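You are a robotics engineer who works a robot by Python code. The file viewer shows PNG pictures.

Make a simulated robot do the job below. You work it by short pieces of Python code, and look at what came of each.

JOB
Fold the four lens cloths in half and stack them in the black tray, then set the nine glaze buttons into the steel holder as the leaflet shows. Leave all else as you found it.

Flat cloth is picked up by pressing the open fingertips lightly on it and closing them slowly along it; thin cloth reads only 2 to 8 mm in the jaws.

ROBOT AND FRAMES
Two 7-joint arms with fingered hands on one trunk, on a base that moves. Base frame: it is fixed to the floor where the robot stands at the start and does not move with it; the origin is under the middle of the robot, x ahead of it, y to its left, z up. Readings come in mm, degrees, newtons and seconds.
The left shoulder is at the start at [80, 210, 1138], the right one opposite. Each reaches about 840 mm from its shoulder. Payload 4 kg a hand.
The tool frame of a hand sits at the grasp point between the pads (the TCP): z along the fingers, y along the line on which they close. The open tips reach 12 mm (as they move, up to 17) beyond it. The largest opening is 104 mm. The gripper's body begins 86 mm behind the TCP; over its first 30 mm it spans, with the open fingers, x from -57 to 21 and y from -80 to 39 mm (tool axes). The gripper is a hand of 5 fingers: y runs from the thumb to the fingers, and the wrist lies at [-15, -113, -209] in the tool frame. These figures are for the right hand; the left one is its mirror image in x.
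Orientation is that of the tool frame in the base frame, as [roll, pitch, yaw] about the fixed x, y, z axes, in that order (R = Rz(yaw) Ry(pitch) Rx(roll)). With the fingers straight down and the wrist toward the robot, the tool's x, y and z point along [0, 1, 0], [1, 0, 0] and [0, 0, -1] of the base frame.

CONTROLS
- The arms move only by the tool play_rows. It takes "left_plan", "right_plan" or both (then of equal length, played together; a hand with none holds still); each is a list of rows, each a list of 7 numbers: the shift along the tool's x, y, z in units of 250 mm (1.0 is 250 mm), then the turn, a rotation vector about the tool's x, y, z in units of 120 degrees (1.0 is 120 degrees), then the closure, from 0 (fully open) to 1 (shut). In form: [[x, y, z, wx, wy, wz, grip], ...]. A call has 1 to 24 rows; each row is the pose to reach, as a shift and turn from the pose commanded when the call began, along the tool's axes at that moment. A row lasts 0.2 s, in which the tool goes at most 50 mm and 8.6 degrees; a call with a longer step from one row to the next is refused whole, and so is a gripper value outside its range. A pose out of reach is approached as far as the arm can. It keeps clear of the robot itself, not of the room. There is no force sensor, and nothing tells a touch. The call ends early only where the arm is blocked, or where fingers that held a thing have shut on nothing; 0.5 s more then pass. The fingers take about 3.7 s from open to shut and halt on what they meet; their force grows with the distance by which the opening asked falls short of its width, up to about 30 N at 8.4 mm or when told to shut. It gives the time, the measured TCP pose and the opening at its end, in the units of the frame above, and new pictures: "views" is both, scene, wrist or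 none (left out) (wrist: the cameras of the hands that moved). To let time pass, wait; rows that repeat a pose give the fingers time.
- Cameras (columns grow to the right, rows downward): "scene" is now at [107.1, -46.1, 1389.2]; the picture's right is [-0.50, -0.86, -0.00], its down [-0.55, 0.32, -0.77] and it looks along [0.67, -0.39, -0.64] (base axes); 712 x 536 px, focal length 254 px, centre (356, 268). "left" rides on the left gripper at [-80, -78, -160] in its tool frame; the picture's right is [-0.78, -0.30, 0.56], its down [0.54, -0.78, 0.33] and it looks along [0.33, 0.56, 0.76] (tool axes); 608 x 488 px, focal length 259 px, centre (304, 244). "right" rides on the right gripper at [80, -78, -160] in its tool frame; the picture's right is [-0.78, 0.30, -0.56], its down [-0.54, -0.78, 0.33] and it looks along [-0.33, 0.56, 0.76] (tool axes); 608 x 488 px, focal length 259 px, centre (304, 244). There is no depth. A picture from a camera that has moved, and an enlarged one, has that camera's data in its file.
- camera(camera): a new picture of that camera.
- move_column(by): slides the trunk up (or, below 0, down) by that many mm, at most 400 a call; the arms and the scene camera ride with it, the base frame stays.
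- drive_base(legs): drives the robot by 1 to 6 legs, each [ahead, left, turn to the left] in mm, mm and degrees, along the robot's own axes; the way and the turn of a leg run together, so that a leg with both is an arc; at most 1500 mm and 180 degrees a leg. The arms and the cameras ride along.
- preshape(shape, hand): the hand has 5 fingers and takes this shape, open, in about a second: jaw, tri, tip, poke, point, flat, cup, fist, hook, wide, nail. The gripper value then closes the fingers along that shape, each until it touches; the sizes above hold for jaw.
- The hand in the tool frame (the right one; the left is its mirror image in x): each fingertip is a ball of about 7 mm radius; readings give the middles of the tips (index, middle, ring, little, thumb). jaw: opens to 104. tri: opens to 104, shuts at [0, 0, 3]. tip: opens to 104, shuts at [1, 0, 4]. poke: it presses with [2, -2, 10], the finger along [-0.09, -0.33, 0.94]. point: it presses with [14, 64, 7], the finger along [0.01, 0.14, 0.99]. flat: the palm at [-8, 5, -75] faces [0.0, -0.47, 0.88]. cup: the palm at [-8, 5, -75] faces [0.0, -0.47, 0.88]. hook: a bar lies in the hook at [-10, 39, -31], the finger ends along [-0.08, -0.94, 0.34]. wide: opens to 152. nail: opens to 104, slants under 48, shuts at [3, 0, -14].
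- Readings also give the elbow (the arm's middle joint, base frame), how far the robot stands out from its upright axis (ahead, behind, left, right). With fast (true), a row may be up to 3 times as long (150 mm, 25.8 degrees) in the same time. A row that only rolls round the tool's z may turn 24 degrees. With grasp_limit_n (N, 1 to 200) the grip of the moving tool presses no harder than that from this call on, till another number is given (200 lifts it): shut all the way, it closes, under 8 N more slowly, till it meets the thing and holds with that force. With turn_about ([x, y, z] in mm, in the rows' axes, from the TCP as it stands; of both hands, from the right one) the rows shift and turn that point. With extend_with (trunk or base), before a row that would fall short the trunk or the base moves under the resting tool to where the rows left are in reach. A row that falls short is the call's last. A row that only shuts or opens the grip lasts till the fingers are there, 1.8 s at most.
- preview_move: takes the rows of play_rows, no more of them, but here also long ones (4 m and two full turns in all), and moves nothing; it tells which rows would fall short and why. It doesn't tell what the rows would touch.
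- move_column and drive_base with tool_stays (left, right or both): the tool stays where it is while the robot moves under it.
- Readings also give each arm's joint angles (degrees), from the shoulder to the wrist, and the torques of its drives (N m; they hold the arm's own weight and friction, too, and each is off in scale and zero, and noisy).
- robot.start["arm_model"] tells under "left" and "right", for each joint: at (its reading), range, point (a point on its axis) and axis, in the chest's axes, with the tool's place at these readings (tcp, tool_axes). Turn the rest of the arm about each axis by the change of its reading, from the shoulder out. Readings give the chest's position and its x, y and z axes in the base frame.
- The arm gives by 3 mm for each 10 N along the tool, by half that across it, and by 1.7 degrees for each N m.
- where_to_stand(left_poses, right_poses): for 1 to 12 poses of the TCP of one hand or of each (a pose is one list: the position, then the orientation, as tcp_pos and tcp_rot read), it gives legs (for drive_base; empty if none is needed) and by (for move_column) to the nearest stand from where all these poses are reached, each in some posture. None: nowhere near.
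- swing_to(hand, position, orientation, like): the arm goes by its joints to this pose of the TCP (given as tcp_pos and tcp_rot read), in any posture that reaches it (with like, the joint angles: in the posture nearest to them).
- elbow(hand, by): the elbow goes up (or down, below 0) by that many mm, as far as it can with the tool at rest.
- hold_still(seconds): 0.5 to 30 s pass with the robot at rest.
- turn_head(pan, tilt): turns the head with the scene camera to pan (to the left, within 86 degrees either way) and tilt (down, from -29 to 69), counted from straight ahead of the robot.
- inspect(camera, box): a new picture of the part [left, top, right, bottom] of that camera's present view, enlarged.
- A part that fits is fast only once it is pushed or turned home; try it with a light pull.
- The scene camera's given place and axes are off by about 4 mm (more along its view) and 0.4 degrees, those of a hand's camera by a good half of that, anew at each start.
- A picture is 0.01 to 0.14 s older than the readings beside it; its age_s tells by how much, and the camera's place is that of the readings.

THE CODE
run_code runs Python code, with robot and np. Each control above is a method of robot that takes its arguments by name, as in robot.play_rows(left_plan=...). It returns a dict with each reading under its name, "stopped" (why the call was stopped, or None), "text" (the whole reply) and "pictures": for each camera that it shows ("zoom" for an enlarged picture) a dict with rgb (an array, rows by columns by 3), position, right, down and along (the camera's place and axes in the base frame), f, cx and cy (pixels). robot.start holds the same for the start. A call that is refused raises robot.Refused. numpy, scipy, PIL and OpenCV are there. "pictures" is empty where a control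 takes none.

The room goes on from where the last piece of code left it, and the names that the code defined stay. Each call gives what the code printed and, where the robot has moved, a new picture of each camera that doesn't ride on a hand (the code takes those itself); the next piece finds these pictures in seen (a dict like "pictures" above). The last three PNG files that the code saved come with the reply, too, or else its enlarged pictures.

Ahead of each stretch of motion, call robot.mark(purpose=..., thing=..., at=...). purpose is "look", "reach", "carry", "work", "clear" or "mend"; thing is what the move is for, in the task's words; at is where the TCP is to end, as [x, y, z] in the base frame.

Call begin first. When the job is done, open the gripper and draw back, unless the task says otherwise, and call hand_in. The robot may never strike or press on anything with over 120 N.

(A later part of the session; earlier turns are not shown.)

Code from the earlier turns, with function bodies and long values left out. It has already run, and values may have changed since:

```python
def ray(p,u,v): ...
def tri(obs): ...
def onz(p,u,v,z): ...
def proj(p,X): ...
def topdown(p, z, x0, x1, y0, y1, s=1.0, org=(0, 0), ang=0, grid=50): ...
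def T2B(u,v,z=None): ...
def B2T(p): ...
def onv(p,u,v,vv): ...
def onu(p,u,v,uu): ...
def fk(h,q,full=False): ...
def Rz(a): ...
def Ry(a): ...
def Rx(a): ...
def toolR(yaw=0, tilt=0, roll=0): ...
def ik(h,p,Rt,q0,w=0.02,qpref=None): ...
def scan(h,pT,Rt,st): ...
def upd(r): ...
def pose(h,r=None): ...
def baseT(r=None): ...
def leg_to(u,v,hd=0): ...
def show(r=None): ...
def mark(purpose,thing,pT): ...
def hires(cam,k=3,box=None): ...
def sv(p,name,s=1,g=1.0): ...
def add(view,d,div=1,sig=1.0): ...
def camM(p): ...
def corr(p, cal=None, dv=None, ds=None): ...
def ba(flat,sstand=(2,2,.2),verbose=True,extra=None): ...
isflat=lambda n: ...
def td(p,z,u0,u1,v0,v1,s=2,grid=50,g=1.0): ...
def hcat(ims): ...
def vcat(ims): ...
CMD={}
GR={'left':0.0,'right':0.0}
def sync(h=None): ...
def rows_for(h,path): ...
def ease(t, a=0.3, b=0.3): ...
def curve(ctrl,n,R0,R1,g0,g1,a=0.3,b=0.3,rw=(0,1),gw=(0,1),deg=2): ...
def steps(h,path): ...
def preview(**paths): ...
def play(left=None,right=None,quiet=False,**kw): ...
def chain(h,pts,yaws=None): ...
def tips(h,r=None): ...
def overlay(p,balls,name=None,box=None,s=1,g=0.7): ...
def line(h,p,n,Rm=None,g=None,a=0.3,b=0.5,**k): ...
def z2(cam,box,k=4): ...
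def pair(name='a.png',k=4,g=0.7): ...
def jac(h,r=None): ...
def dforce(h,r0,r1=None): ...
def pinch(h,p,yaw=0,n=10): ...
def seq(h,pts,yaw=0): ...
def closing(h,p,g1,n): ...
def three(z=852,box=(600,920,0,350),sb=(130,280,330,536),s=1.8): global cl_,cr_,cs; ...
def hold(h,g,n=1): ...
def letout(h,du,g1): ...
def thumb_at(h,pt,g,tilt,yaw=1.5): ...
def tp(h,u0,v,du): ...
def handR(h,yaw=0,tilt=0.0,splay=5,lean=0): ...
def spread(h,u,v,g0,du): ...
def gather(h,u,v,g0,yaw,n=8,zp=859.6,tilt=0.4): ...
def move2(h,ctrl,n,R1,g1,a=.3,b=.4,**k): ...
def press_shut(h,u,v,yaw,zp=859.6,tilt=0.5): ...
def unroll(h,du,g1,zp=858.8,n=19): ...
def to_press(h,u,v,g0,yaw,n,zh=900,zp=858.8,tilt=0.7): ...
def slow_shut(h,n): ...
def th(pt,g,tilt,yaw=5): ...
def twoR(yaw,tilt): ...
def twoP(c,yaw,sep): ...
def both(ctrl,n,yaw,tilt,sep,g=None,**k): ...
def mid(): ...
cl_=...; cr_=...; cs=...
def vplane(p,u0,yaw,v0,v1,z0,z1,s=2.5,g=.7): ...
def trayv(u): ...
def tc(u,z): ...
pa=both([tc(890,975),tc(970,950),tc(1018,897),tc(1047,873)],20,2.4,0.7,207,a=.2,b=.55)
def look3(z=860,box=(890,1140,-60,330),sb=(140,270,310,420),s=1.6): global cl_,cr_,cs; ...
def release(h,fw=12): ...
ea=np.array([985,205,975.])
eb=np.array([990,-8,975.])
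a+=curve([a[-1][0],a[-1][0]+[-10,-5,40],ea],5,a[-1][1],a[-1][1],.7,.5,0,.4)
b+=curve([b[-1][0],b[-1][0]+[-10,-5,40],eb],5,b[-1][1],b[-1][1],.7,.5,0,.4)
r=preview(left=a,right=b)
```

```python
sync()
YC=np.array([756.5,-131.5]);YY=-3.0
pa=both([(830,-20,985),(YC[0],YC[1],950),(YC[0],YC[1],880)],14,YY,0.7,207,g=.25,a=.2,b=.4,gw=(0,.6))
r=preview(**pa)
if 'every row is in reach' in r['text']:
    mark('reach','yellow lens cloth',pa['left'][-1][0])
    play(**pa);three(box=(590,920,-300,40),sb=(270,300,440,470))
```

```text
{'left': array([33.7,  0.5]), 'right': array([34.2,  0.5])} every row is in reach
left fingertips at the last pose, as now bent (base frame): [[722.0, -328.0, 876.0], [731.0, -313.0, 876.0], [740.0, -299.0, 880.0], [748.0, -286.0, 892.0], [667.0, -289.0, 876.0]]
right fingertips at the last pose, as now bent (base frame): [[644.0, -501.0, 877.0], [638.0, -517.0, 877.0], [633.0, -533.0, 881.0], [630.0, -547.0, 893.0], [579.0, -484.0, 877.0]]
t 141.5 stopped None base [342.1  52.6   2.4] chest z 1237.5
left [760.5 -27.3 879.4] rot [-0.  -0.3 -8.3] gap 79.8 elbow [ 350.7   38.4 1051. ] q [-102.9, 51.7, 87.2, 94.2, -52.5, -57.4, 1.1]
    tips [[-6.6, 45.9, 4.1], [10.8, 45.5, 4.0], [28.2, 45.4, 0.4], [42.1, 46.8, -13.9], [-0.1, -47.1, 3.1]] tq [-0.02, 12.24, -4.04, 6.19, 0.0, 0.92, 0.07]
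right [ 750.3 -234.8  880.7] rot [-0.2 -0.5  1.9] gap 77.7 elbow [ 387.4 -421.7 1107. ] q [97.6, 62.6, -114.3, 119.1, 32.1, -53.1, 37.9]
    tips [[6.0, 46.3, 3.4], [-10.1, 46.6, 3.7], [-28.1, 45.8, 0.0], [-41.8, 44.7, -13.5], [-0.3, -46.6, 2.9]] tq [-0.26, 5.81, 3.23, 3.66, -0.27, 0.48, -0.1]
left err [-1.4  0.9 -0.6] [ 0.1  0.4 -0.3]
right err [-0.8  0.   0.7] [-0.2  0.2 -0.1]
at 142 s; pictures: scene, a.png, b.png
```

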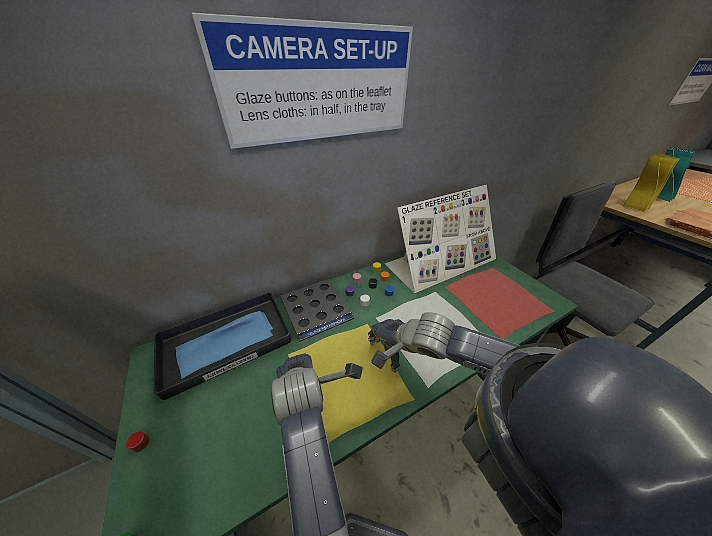

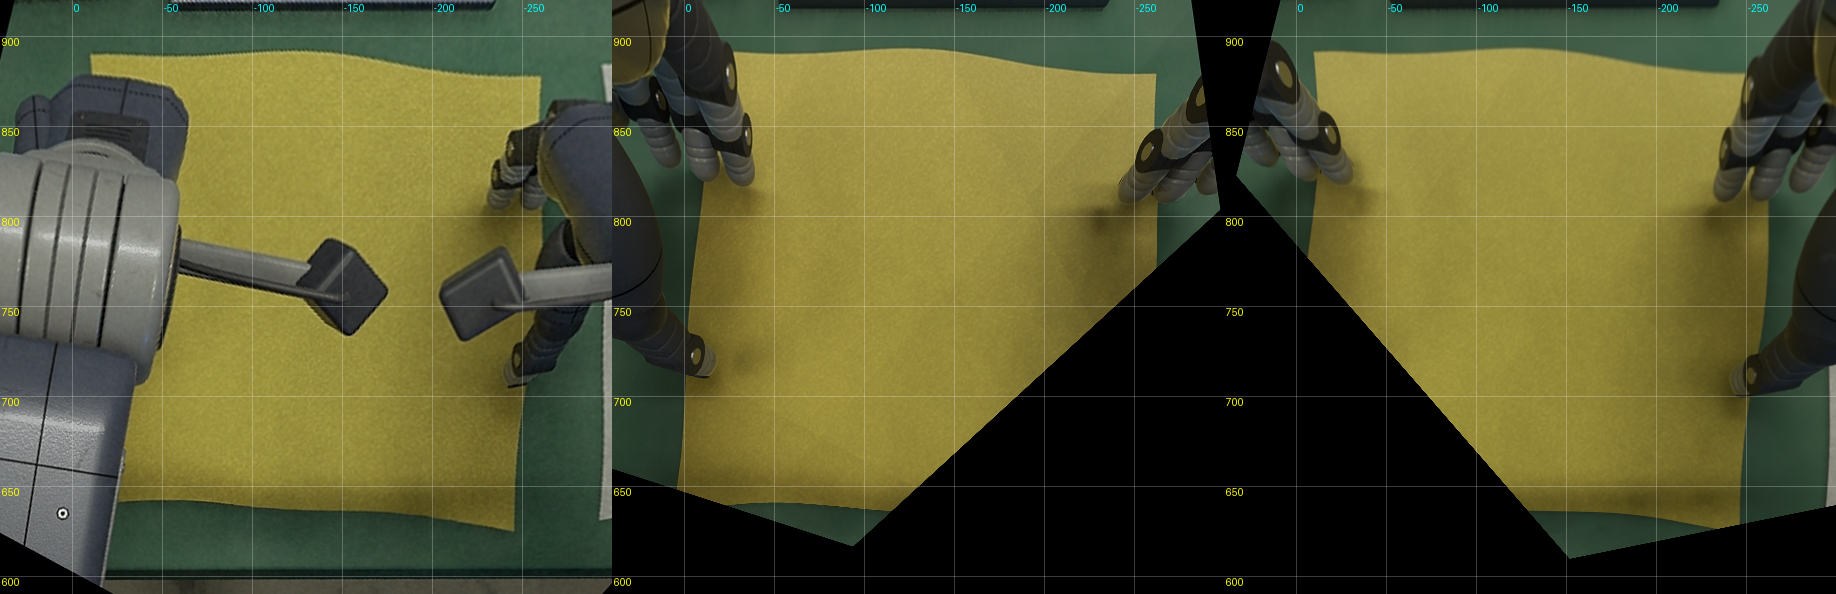

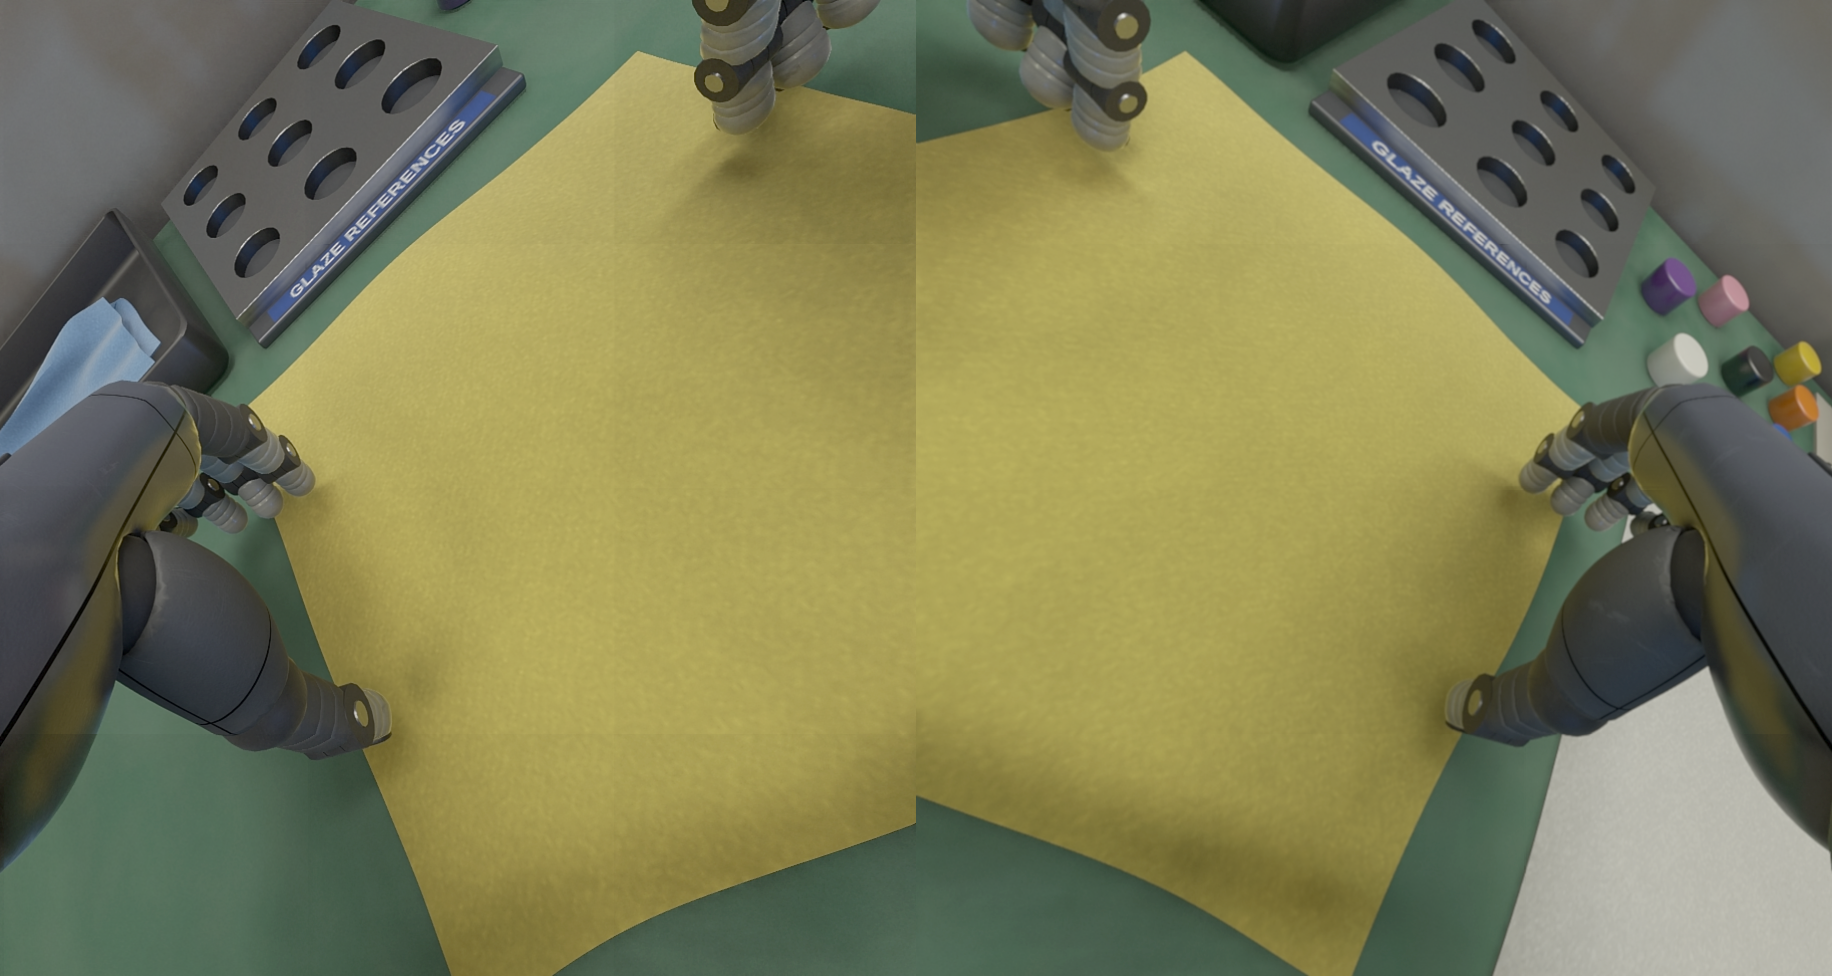

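```python
sync()
def press(h,u,v,yaw,zp=858.8,tilt=0.7):
    R1=handR(h,yaw,tilt);g0=GR[h];p0=CMD[h][0]
    return [(np.array([(2*u+p0[0])/3,(2*v+p0[1])/3,(p0[2]+868)/2]),R1,g0)]+[(np.array([u,v,z]),R1,g0) for z in (868,864,860.5,zp)]
a=press('left',765,-27,YY);b=press('right',753,-235,YY)
for pth in (a,b): pth+=[(pth[-1][0],pth[-1][1],g) for g in np.linspace(.25,1,17)[1:]]
mark('work','yellow lens cloth',a[-1][0])
play(left=a,right=b)
for h in ['left','right']: print(h,tips(h)[[0,1,4]].ravel())
three(box=(590,920,-300,40),sb=(270,300,440,470))
```

```text
STOPPED time_s: 144.6
left_tcp_pos: [702.4, -308.8, 862.2]
left_tcp_rot: [178.4, -0.1, 60.4]
left_finger_gap: 27.8
left_shape: jaw
left_fingertips: [[-5.0, 20.0, 2.9], [11.3, 20.3, 3.2], [28.1, 16.3, 0.1], [43.7, 17.9, -12.4], [-0.4, -17.9, 1.6]]
left_joint angles: [-102.9, 49.4, 88.1, 91.8, -51.5, -54.0, 3.3]
left_joint torques: [0.46, 11.88, -3.48, 5.41, 0.1, 0.6, 0.02]
left_elbow: [344.0, -88.0, 1042.0]
right_tcp_pos: [614.8, -497.0, 863.2]
right_tcp_rot: [179.0, -0.1, 70.2]
right_finger_gap: 75.3
right_shape: jaw
right_fingertips: [[5.8, 42.5, 4.4], [-11.7, 41.1, 3.9], [-28.6, 41.8, 0.0], [-41.8, 40.1, -12.2], [-0.3, -52.0, 2.1]]
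right_joint angles: [97.9, 60.1, -116.2, 116.4, 29.3, -50.6, 37.6]
right_joint torques: [0.28, 5.31, 2.52, 4.12, -0.34, 0.62, -0.05]
right_elbow: [205.0, -529.0, 1096.0]
left joints allow a turn about the tool's z of: [200.0, -140.0]
right joints allow a turn about the tool's z of: [80.0, -30.0]
trunk travel left (down, up): [-613.0, 227.0]
robot x, y, heading: [337.2, -77.6, -19.3]
stands out: [480.0, 270.0, 290.0, 550.0]
chest position: [338.2, -80.6, 1237.3]
chest axes: [[0.9426, -0.3338, -0.0011], [0.3338, 0.9426, 0.0019], [0.0005, -0.0021, 1.0]]
head pan, tilt: [-30.2, 39.4]
stopped in row 7 (right hand): the held thing left the tool; the commanded pose is now the measured one
t 144.6 stopped stopped in row 7 (right hand): the held thing left the tool; the commanded pose is now the measured one base [342.   52.6   2.4] chest z 1237.3
left [766.8 -27.2 862.2] rot [-0.  -1.6 -7.9] gap 27.8 elbow [ 352.2   45.4 1042. ] q [-102.9, 49.4, 88.1, 91.8, -51.5, -54.0, 3.3]
    tips [[-5.0, 20.0, 2.9], [11.3, 20.3, 3.2], [28.1, 16.3, 0.1], [43.7, 17.9, -12.4], [-0.4, -17.9, 1.6]] tq [0.46, 11.88, -3.48, 5.41, 0.1, 0.6, 0.02]
right [ 755.  -234.5  863.2] rot [ 0.1 -1.   1.9] gap 75.3 elbow [ 386.1 -415.7 1096. ] q [97.9, 60.1, -116.2, 116.4, 29.3, -50.6, 37.6]
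    tips [[5.8, 42.5, 4.4], [-11.7, 41.1, 3.9], [-28.6, 41.8, 0.0], [-41.8, 40.1, -12.2], [-0.3, -52.0, 2.1]] tq [0.28, 5.31, 2.52, 4.12, -0.34, 0.62, -0.05]
left err [0. 0. 0.] [0. 0. 0.]
right err [0. 0. 0.] [0. 0. 0.]
left [786.  -34.9 859.9 788.5 -18.8 859.6 749.1 -25.1 860.1]
right [ 797.3 -227.2  859.6  796.5 -244.8  860.   703.1 -236.5  860.2]
at 145 s; pictures: scene, a.png, b.png
```

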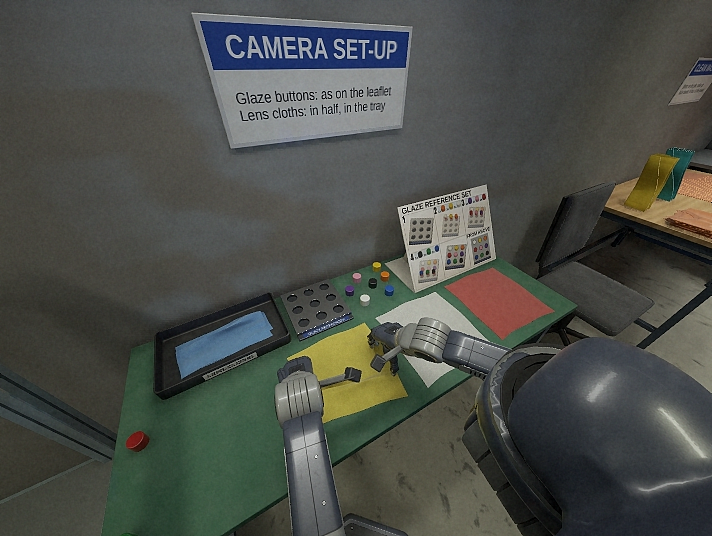

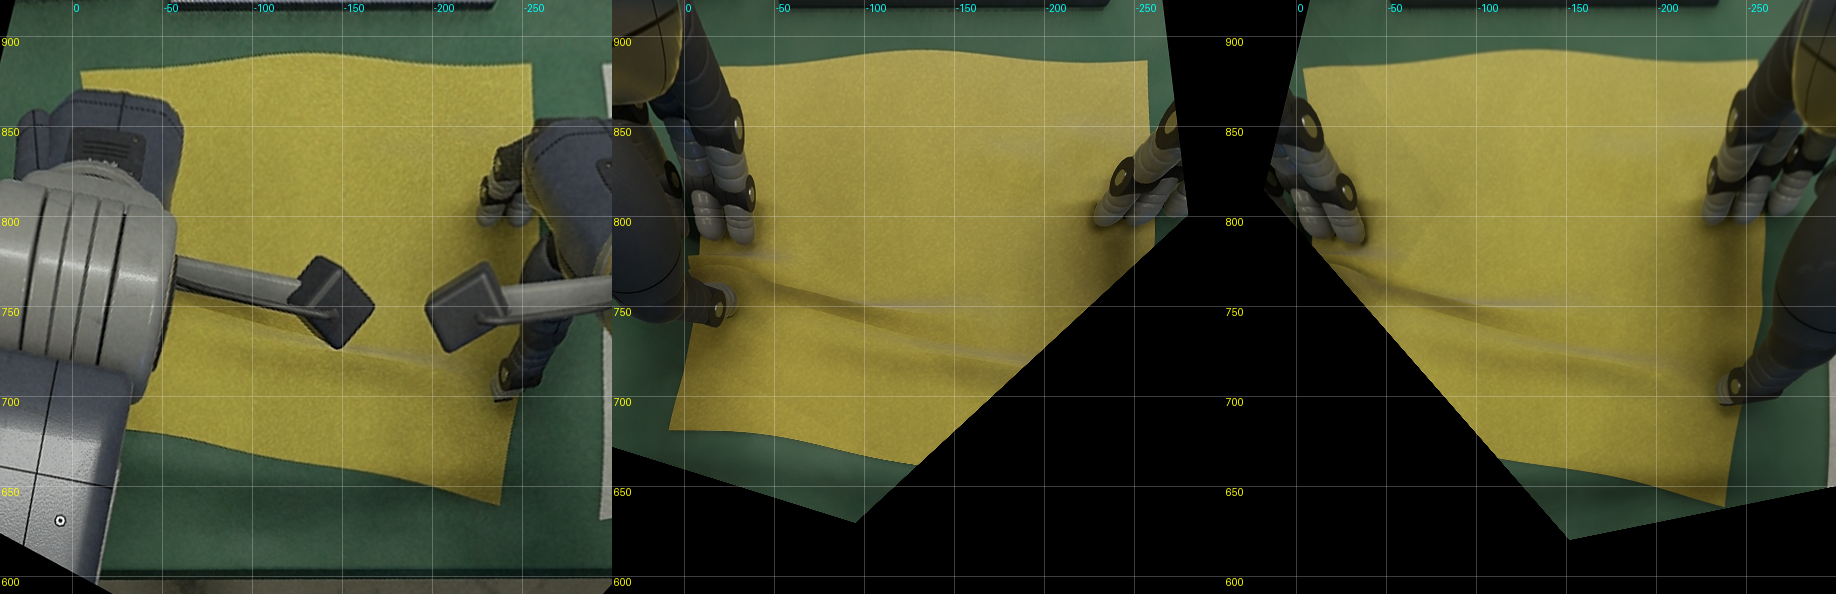

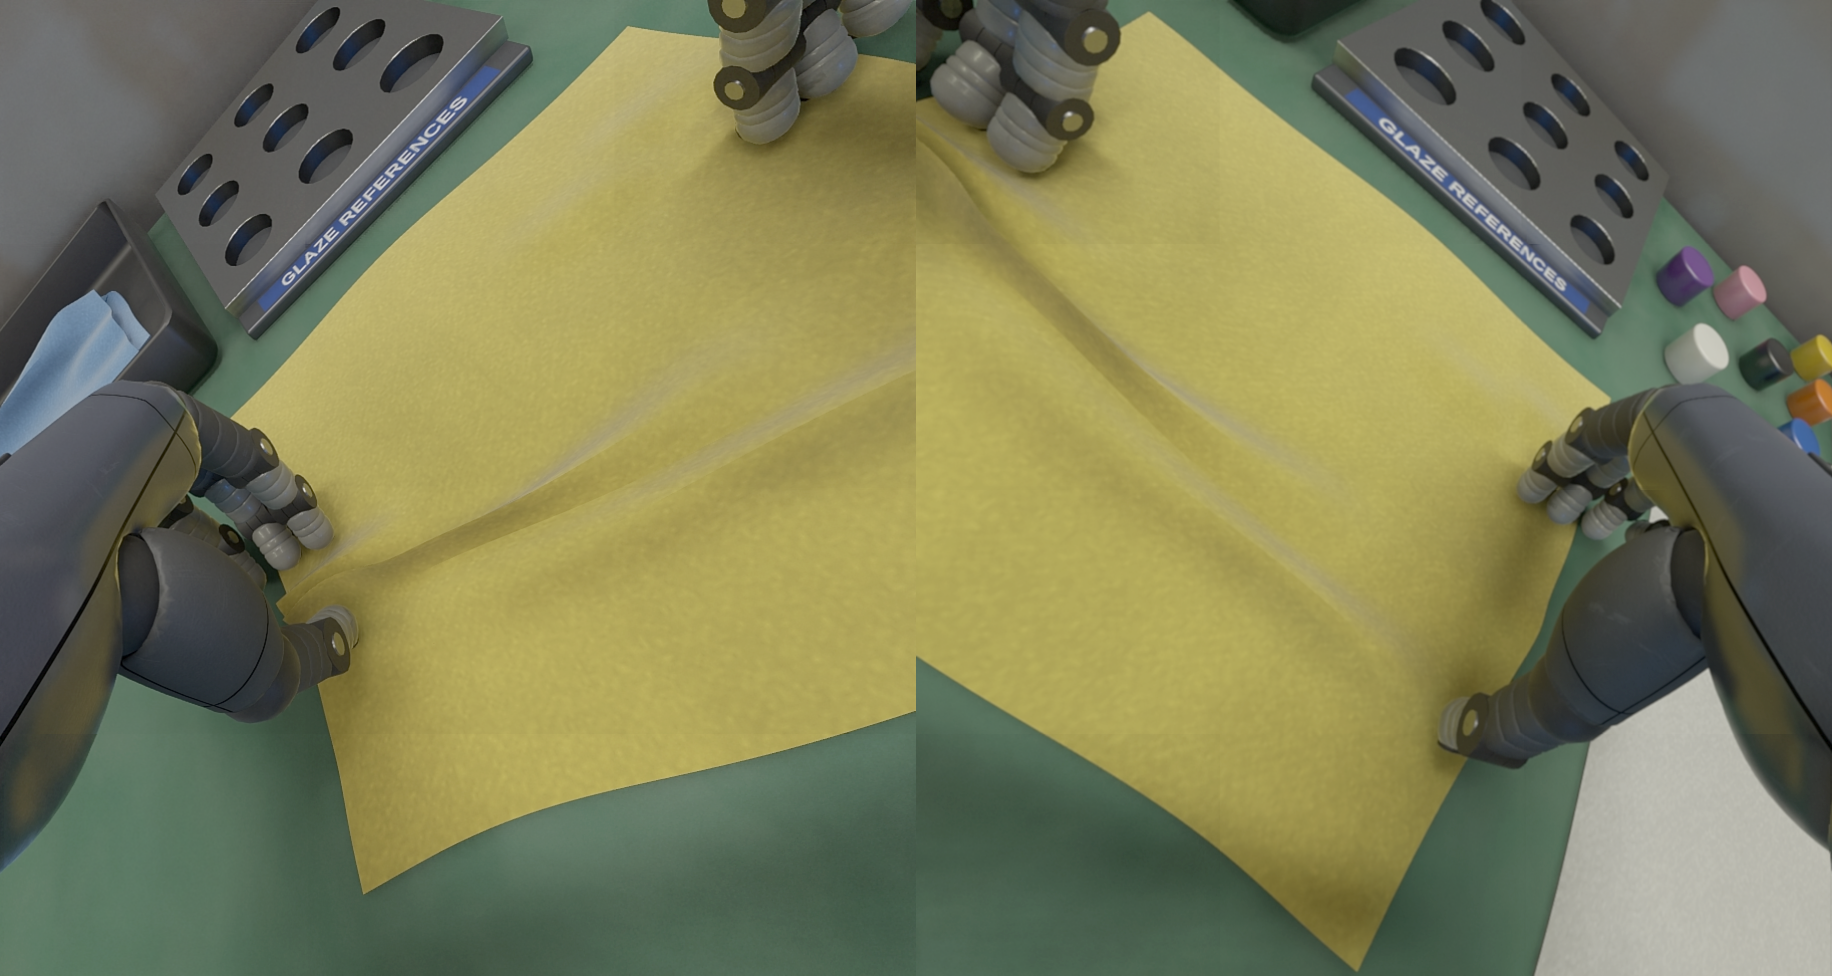

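```python
GR['left']=.66;GR['right']=.3
def recentre(h,u,v,g0,yaw,tilt,zp=858.8):
    R1=handR(h,yaw,tilt);p0,R0=CMD[h];gs=GR[h]
    out=[(p0+[0,0,3],R0,gs),(p0+[0,0,6],R0,(gs+g0)/2)]+[(p0+(np.array([u,v,0])-p0*[1,1,0])*f+[0,0,7],R1,g0) for f in (.35,.75,1)]
    out+=[(np.array([u,v,z]),R1,g0) for z in (865,861,zp)]
    return out+[(np.array([u,v,zp]),R1,1)]*2
a=recentre('left',778,-27,.62,YY,0.1);b=recentre('right',764,-234,.28,YY,0.4)
mark('mend','yellow lens cloth',a[-1][0])
play(left=a,right=b)
for h in ['left','right']: print(h,tips(h)[[0,1,4]].ravel())
three(box=(590,920,-300,40),sb=(270,300,440,470))
```

```text
t 149.7 stopped None base [342.1  52.6   2.4] chest z 1237.6
left [778.5 -27.7 862.8] rot [-0.2 -0.7 -7.8] gap 0.8 elbow [ 367.7   38.7 1045. ] q [-98.9, 50.3, 86.3, 89.4, -51.2, -54.8, 2.0]
    tips [[-7.2, 4.9, 5.3], [10.0, 4.9, 1.9], [27.0, -0.5, 1.0], [43.1, 1.9, -12.1], [-1.4, -7.4, 1.2]] tq [0.79, 9.57, -2.06, 2.69, -0.26, 0.26, 0.03]
right [ 764.9 -233.1  861.4] rot [ 0.  -0.7  2. ] gap 19.5 elbow [ 399.1 -415.9 1093. ] q [95.1, 59.6, -114.5, 114.2, 30.2, -51.2, 37.4]
    tips [[6.2, 6.0, 1.8], [-10.9, 18.7, 0.6], [-27.0, 14.3, 0.0], [-42.4, 17.2, -12.8], [1.2, -7.0, -1.0]] tq [0.43, 6.42, 1.83, 2.73, 0.02, 0.0, -0.21]
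left err [ 0.5 -0.7  4. ] [-0.3 -0.6  0.2]
right err [0.9 0.9 2.6] [ 0.  -0.3 -0. ]
left [782.5 -35.5 857.6 784.8 -18.5 860.9 771.  -28.1 861.5]
right [ 770.7 -226.7  859.7  784.  -243.3  861.   757.8 -232.1  862.3]
at 151 s; pictures: scene, a.png, b.png
```

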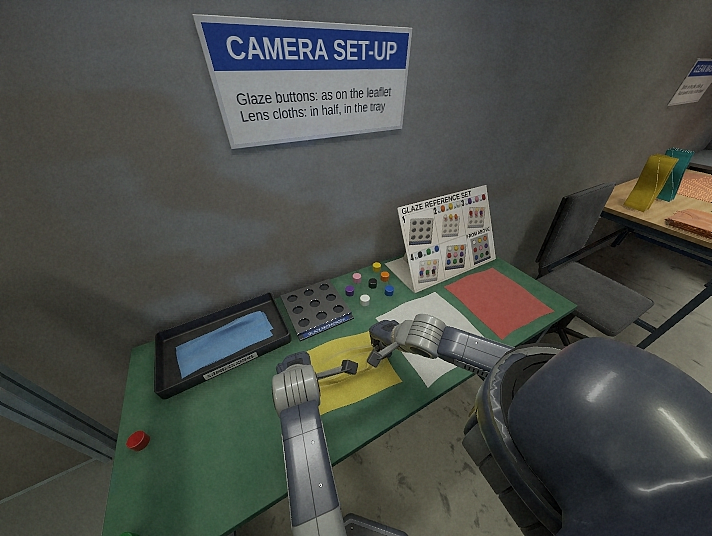

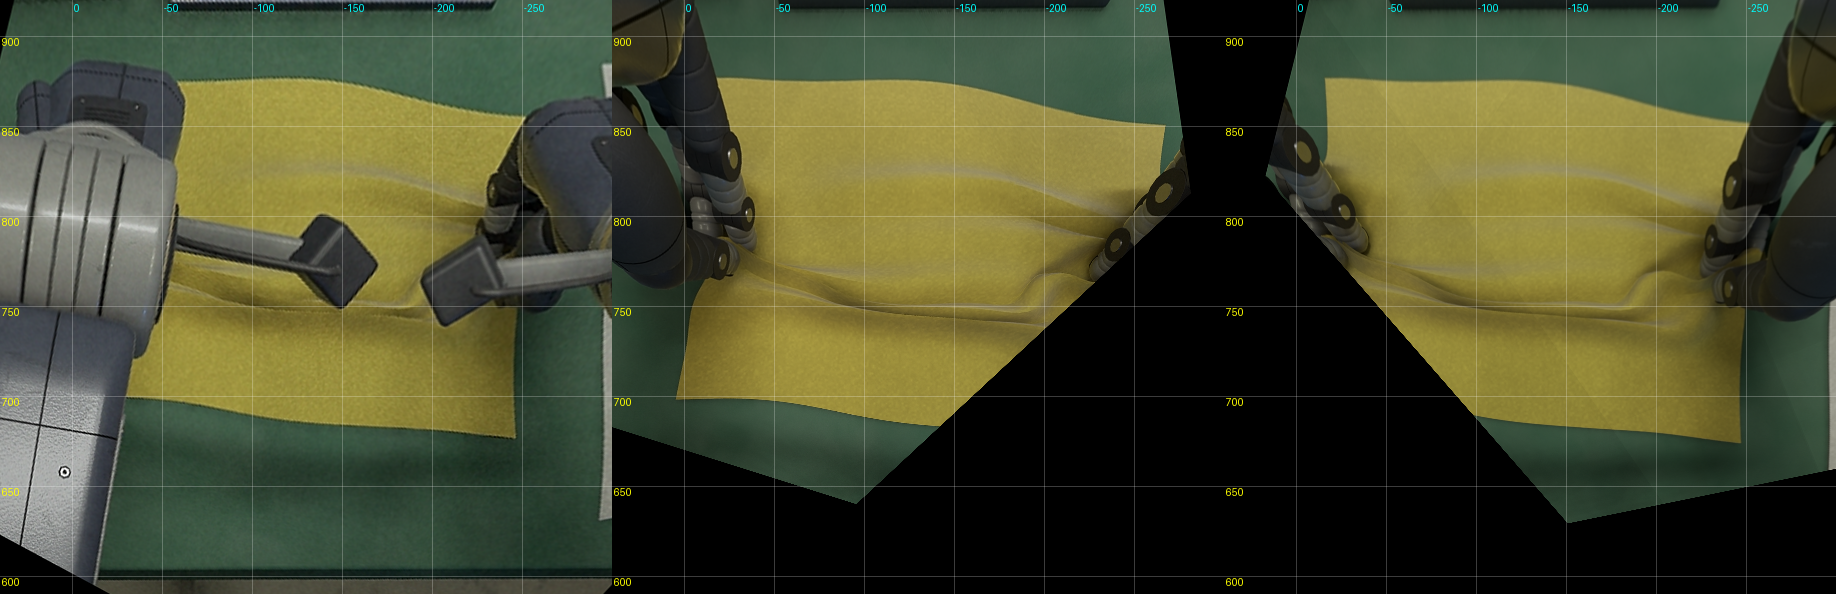

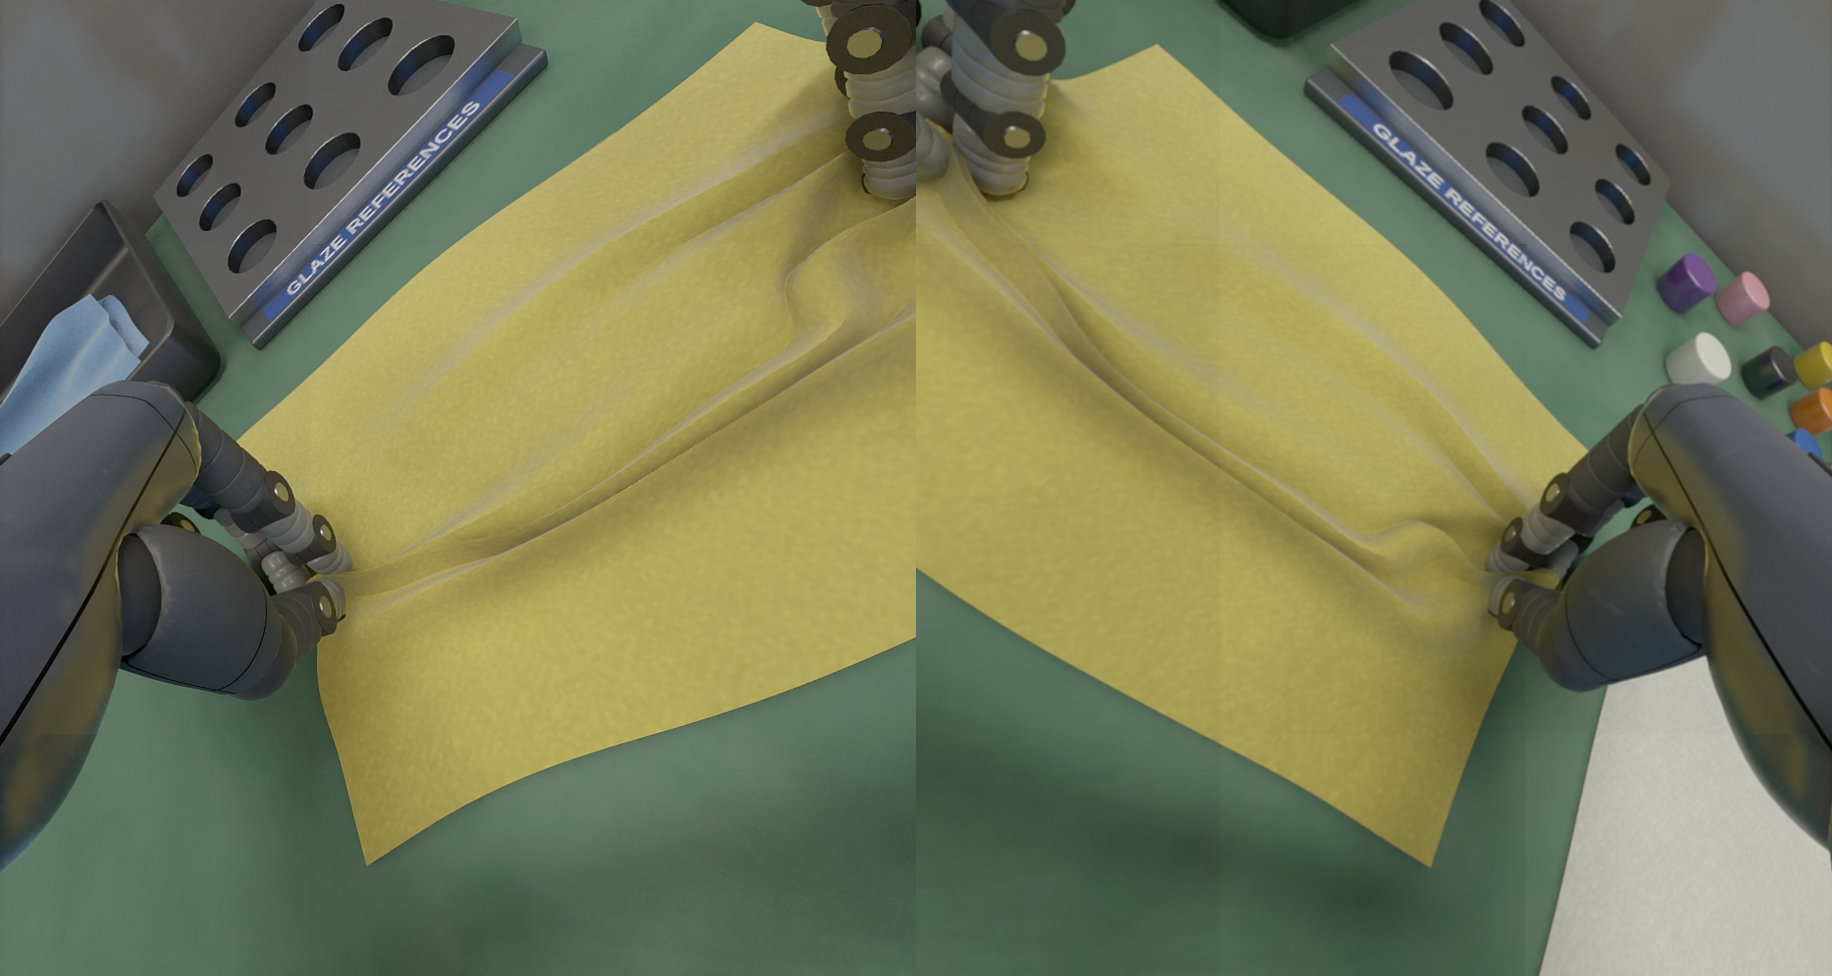

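```python
print(mid(),np.linalg.norm(CMD['left'][0]-CMD['right'][0]))
pa=both([(771,-130,1000),(790,100,1005),(850,trayv(850),992)],21,2.4,0.7,208,a=.45,b=.3,rw=(.25,.9))
print(np.array([(a[0]+b[0])/2 for a,b in zip(pa['left'],pa['right'])]).T)
r=preview(**pa)
def hang(sb=(130,280,330,500)):
    global cs,cl_,cr_
    cs=hires('scene',4,sb);cl_=hires('left',2);cr_=hires('right',2)
    sv(cs,'a.png',g=.8);hcat([overlay(cl_,[],box=(300,0,1216,976)),overlay(cr_,[],box=(0,0,916,976))]).save('b.png')
if 'every row is in reach' in r['text']:
    mark('carry','yellow lens cloth',pa['left'][-1][0])
    play(**pa);hang()
```

```text
[ 771.  -130.5  858.8] 207.4728897952694
[[ 771.   771.   771.1  771.2  771.5  771.9  772.7  773.8  775.3  777.   778.9  780.8  783.6  787.9  794.3  803.   813.9  825.9  837.1  845.6  850. ]
 [-130.4 -130.2 -129.4 -127.7 -124.5 -118.9 -110.   -96.7  -78.9  -57.8  -35.   -11.6   11.7   34.8   57.4   78.6   96.9  110.7  119.9  125.   127.1]
 [ 864.   872.4  884.   898.4  915.2  933.7  952.7  970.7  985.5  995.5 1000.9 1002.6 1002.9 1002.8 1002.3 1001.1  999.3  997.   994.7  992.9  992. ]]
{'left': array([23.3,  0.5]), 'right': array([23.7,  0.5])} every row is in reach
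left fingertips at the last pose, as now bent (base frame): [[874.0, -106.0, 986.0], [882.0, -91.0, 989.0], [883.0, -73.0, 990.0], [891.0, -59.0, 1002.0], [866.0, -94.0, 989.0]]
right fingertips at the last pose, as now bent (base frame): [[809.0, -289.0, 988.0], [811.0, -307.0, 991.0], [799.0, -321.0, 992.0], [797.0, -336.0, 1004.0], [796.0, -291.0, 991.0]]
t 156.1 stopped None base [342.1  52.6   2.4] chest z 1237.9
left [846.6 231.8 990.5] rot [-0.3 -0.6 -2.7] gap 0.0 elbow [ 549.2   34.5 1099. ] q [-57.8, 63.2, 78.8, 108.8, -38.9, -82.5, -46.8]
    tips [[-7.9, 5.8, 4.9], [10.6, 4.0, 1.5], [27.0, -0.5, 1.0], [43.1, 1.9, -12.1], [-0.3, -6.8, 0.9]] tq [0.43, 12.11, -3.95, 3.79, 0.63, 0.77, 0.07]
right [854.9  24.1 991.3] rot [ 0.4 -0.8  7.6] gap 0.3 elbow [ 679.9 -296.6 1149. ] q [28.1, 73.0, -84.5, 102.8, 39.7, -83.3, 66.7]
    tips [[7.2, 4.3, 4.3], [-9.7, 7.3, 2.1], [-27.5, -0.1, 0.4], [-42.8, 1.7, -12.0], [1.1, -5.9, 1.5]] tq [0.17, 8.79, 3.36, 1.52, -0.75, 0.2, -0.16]
left err [ 0.9  0.8 -1.5] [-0.3  0.1 -0.1]
right err [ 0.5  0.9 -0.7] [ 0.3 -0.1  0.2]
at 156 s; pictures: scene, a.png, b.png
```

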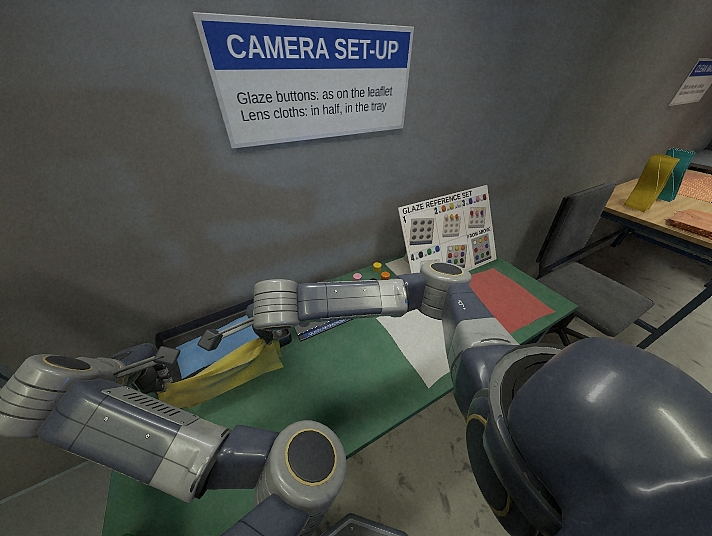

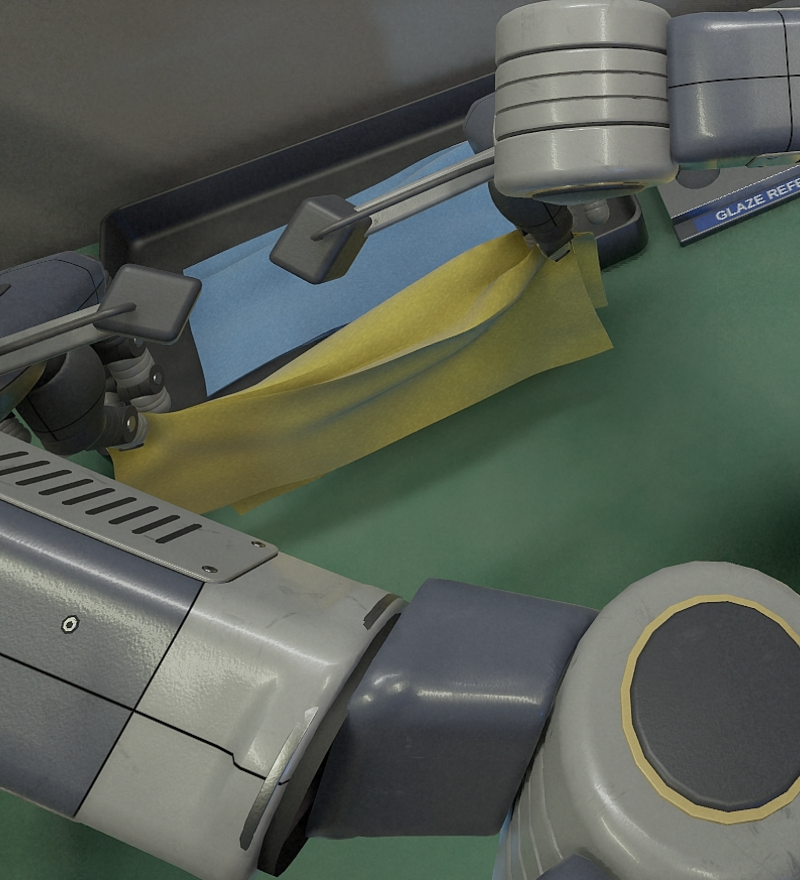

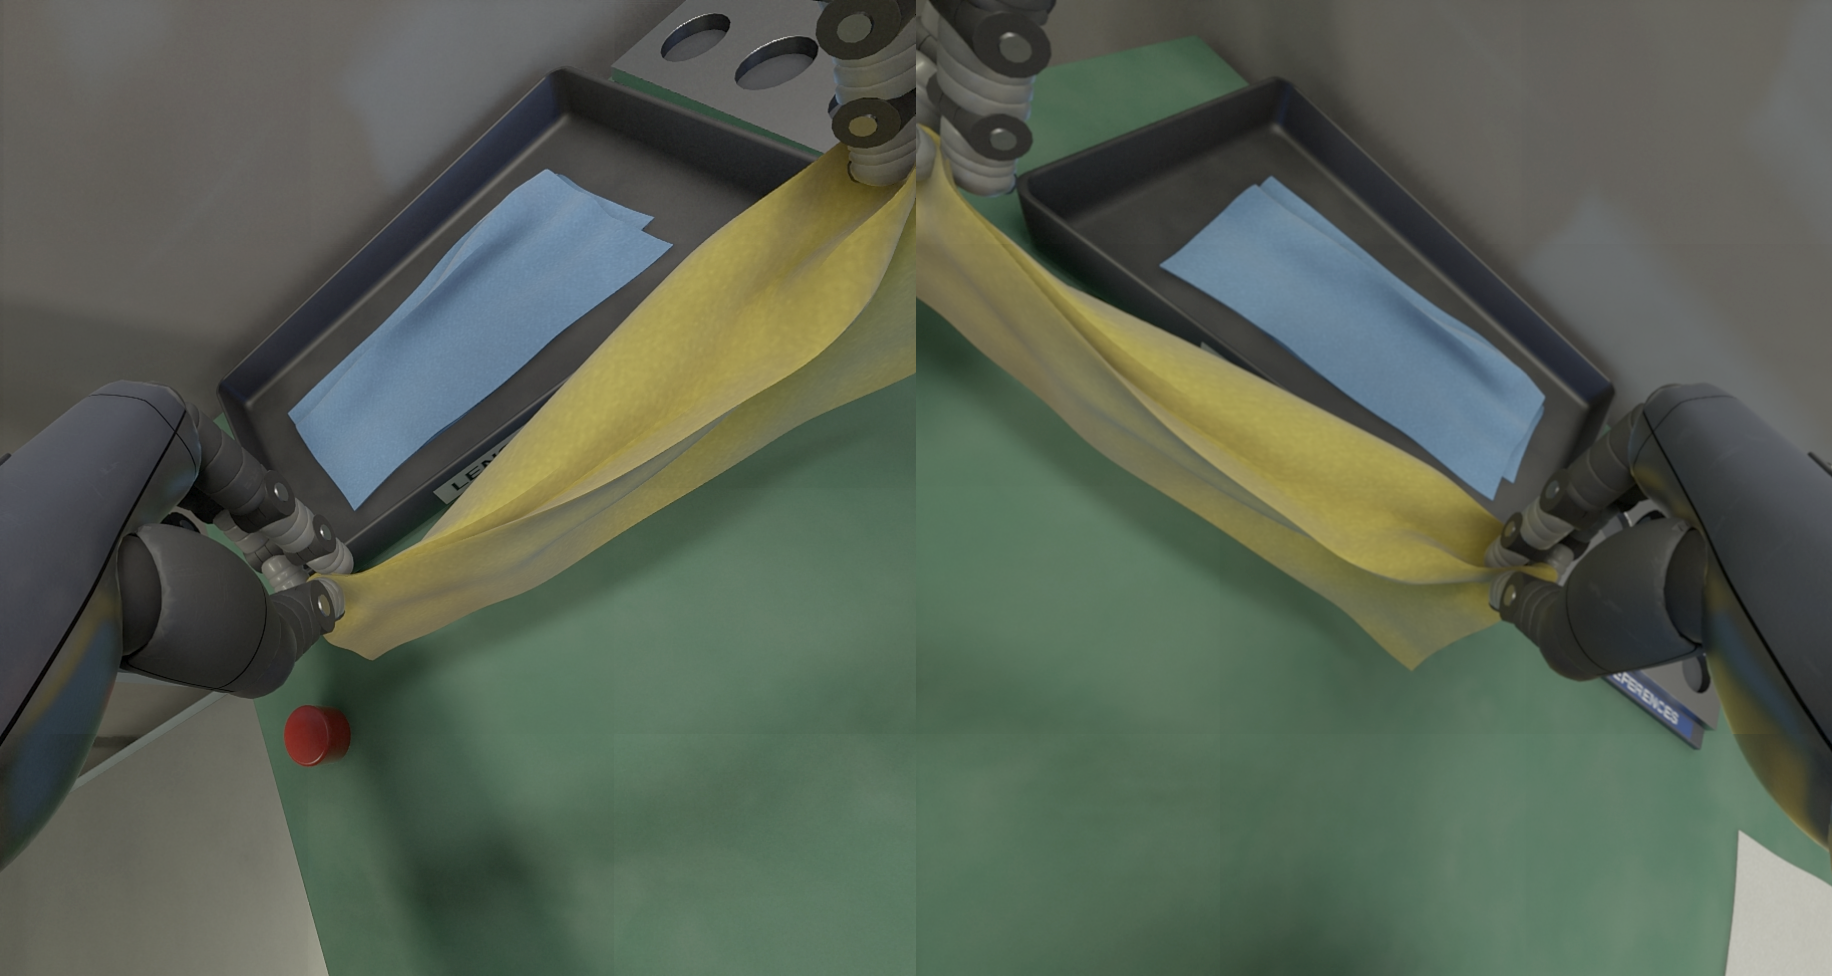

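```python
sync()
pa=both([tc(905,975),tc(975,955),tc(1022,906),tc(1053,881)],18,2.4,0.7,208,a=.2,b=.55)
r=preview(**pa)
if 'every row is in reach' in r['text']:
    mark('carry','yellow lens cloth',pa['left'][-1][0])
    play(**pa);look3(864)
```

```text
{'left': array([17.2,  0. ]), 'right': array([17.3,  0. ])} every row is in reach
left fingertips at the last pose, as now bent (base frame): [[1065.0, -173.0, 877.0], [1071.0, -156.0, 880.0], [1074.0, -139.0, 882.0], [1082.0, -126.0, 894.0], [1057.0, -161.0, 881.0]]
right fingertips at the last pose, as now bent (base frame): [[1001.0, -357.0, 877.0], [998.0, -374.0, 880.0], [987.0, -388.0, 882.0], [985.0, -404.0, 894.0], [988.0, -360.0, 881.0]]
t 160.4 stopped None base [342.1  52.6   2.4] chest z 1236.9
left [1049.   241.1  881.5] rot [ 0.3 -0.9 -2.3] gap 0.0 elbow [ 654.4  137.7 1108. ] q [-26.1, 65.7, 73.0, 46.8, -43.2, -50.4, -30.1]
    tips [[-7.9, 5.8, 4.9], [10.6, 4.0, 1.5], [27.0, -0.5, 1.0], [43.1, 1.9, -12.1], [-0.3, -6.8, 0.9]] tq [0.69, 19.66, -3.13, 5.95, 0.14, 1.01, -0.04]
right [1057.8   31.5  880.7] rot [-0.2 -0.8  7.4] gap 0.3 elbow [ 710.7 -187.5 1133. ] q [4.8, 70.4, -80.4, 38.6, 46.8, -48.7, 39.1]
    tips [[7.2, 4.3, 4.3], [-9.6, 7.5, 1.8], [-27.5, -0.1, 0.4], [-42.8, 1.7, -12.0], [1.1, -5.9, 1.5]] tq [1.02, 13.79, 2.16, 1.31, -0.42, 0.4, -0.22]
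left err [0.4 1.5 0.5] [ 0.3 -0.2  0.3]
right err [ 0.5 -0.3 -0.3] [-0.3 -0.1  0. ]
at 160 s; pictures: scene, a.png, b.png
```

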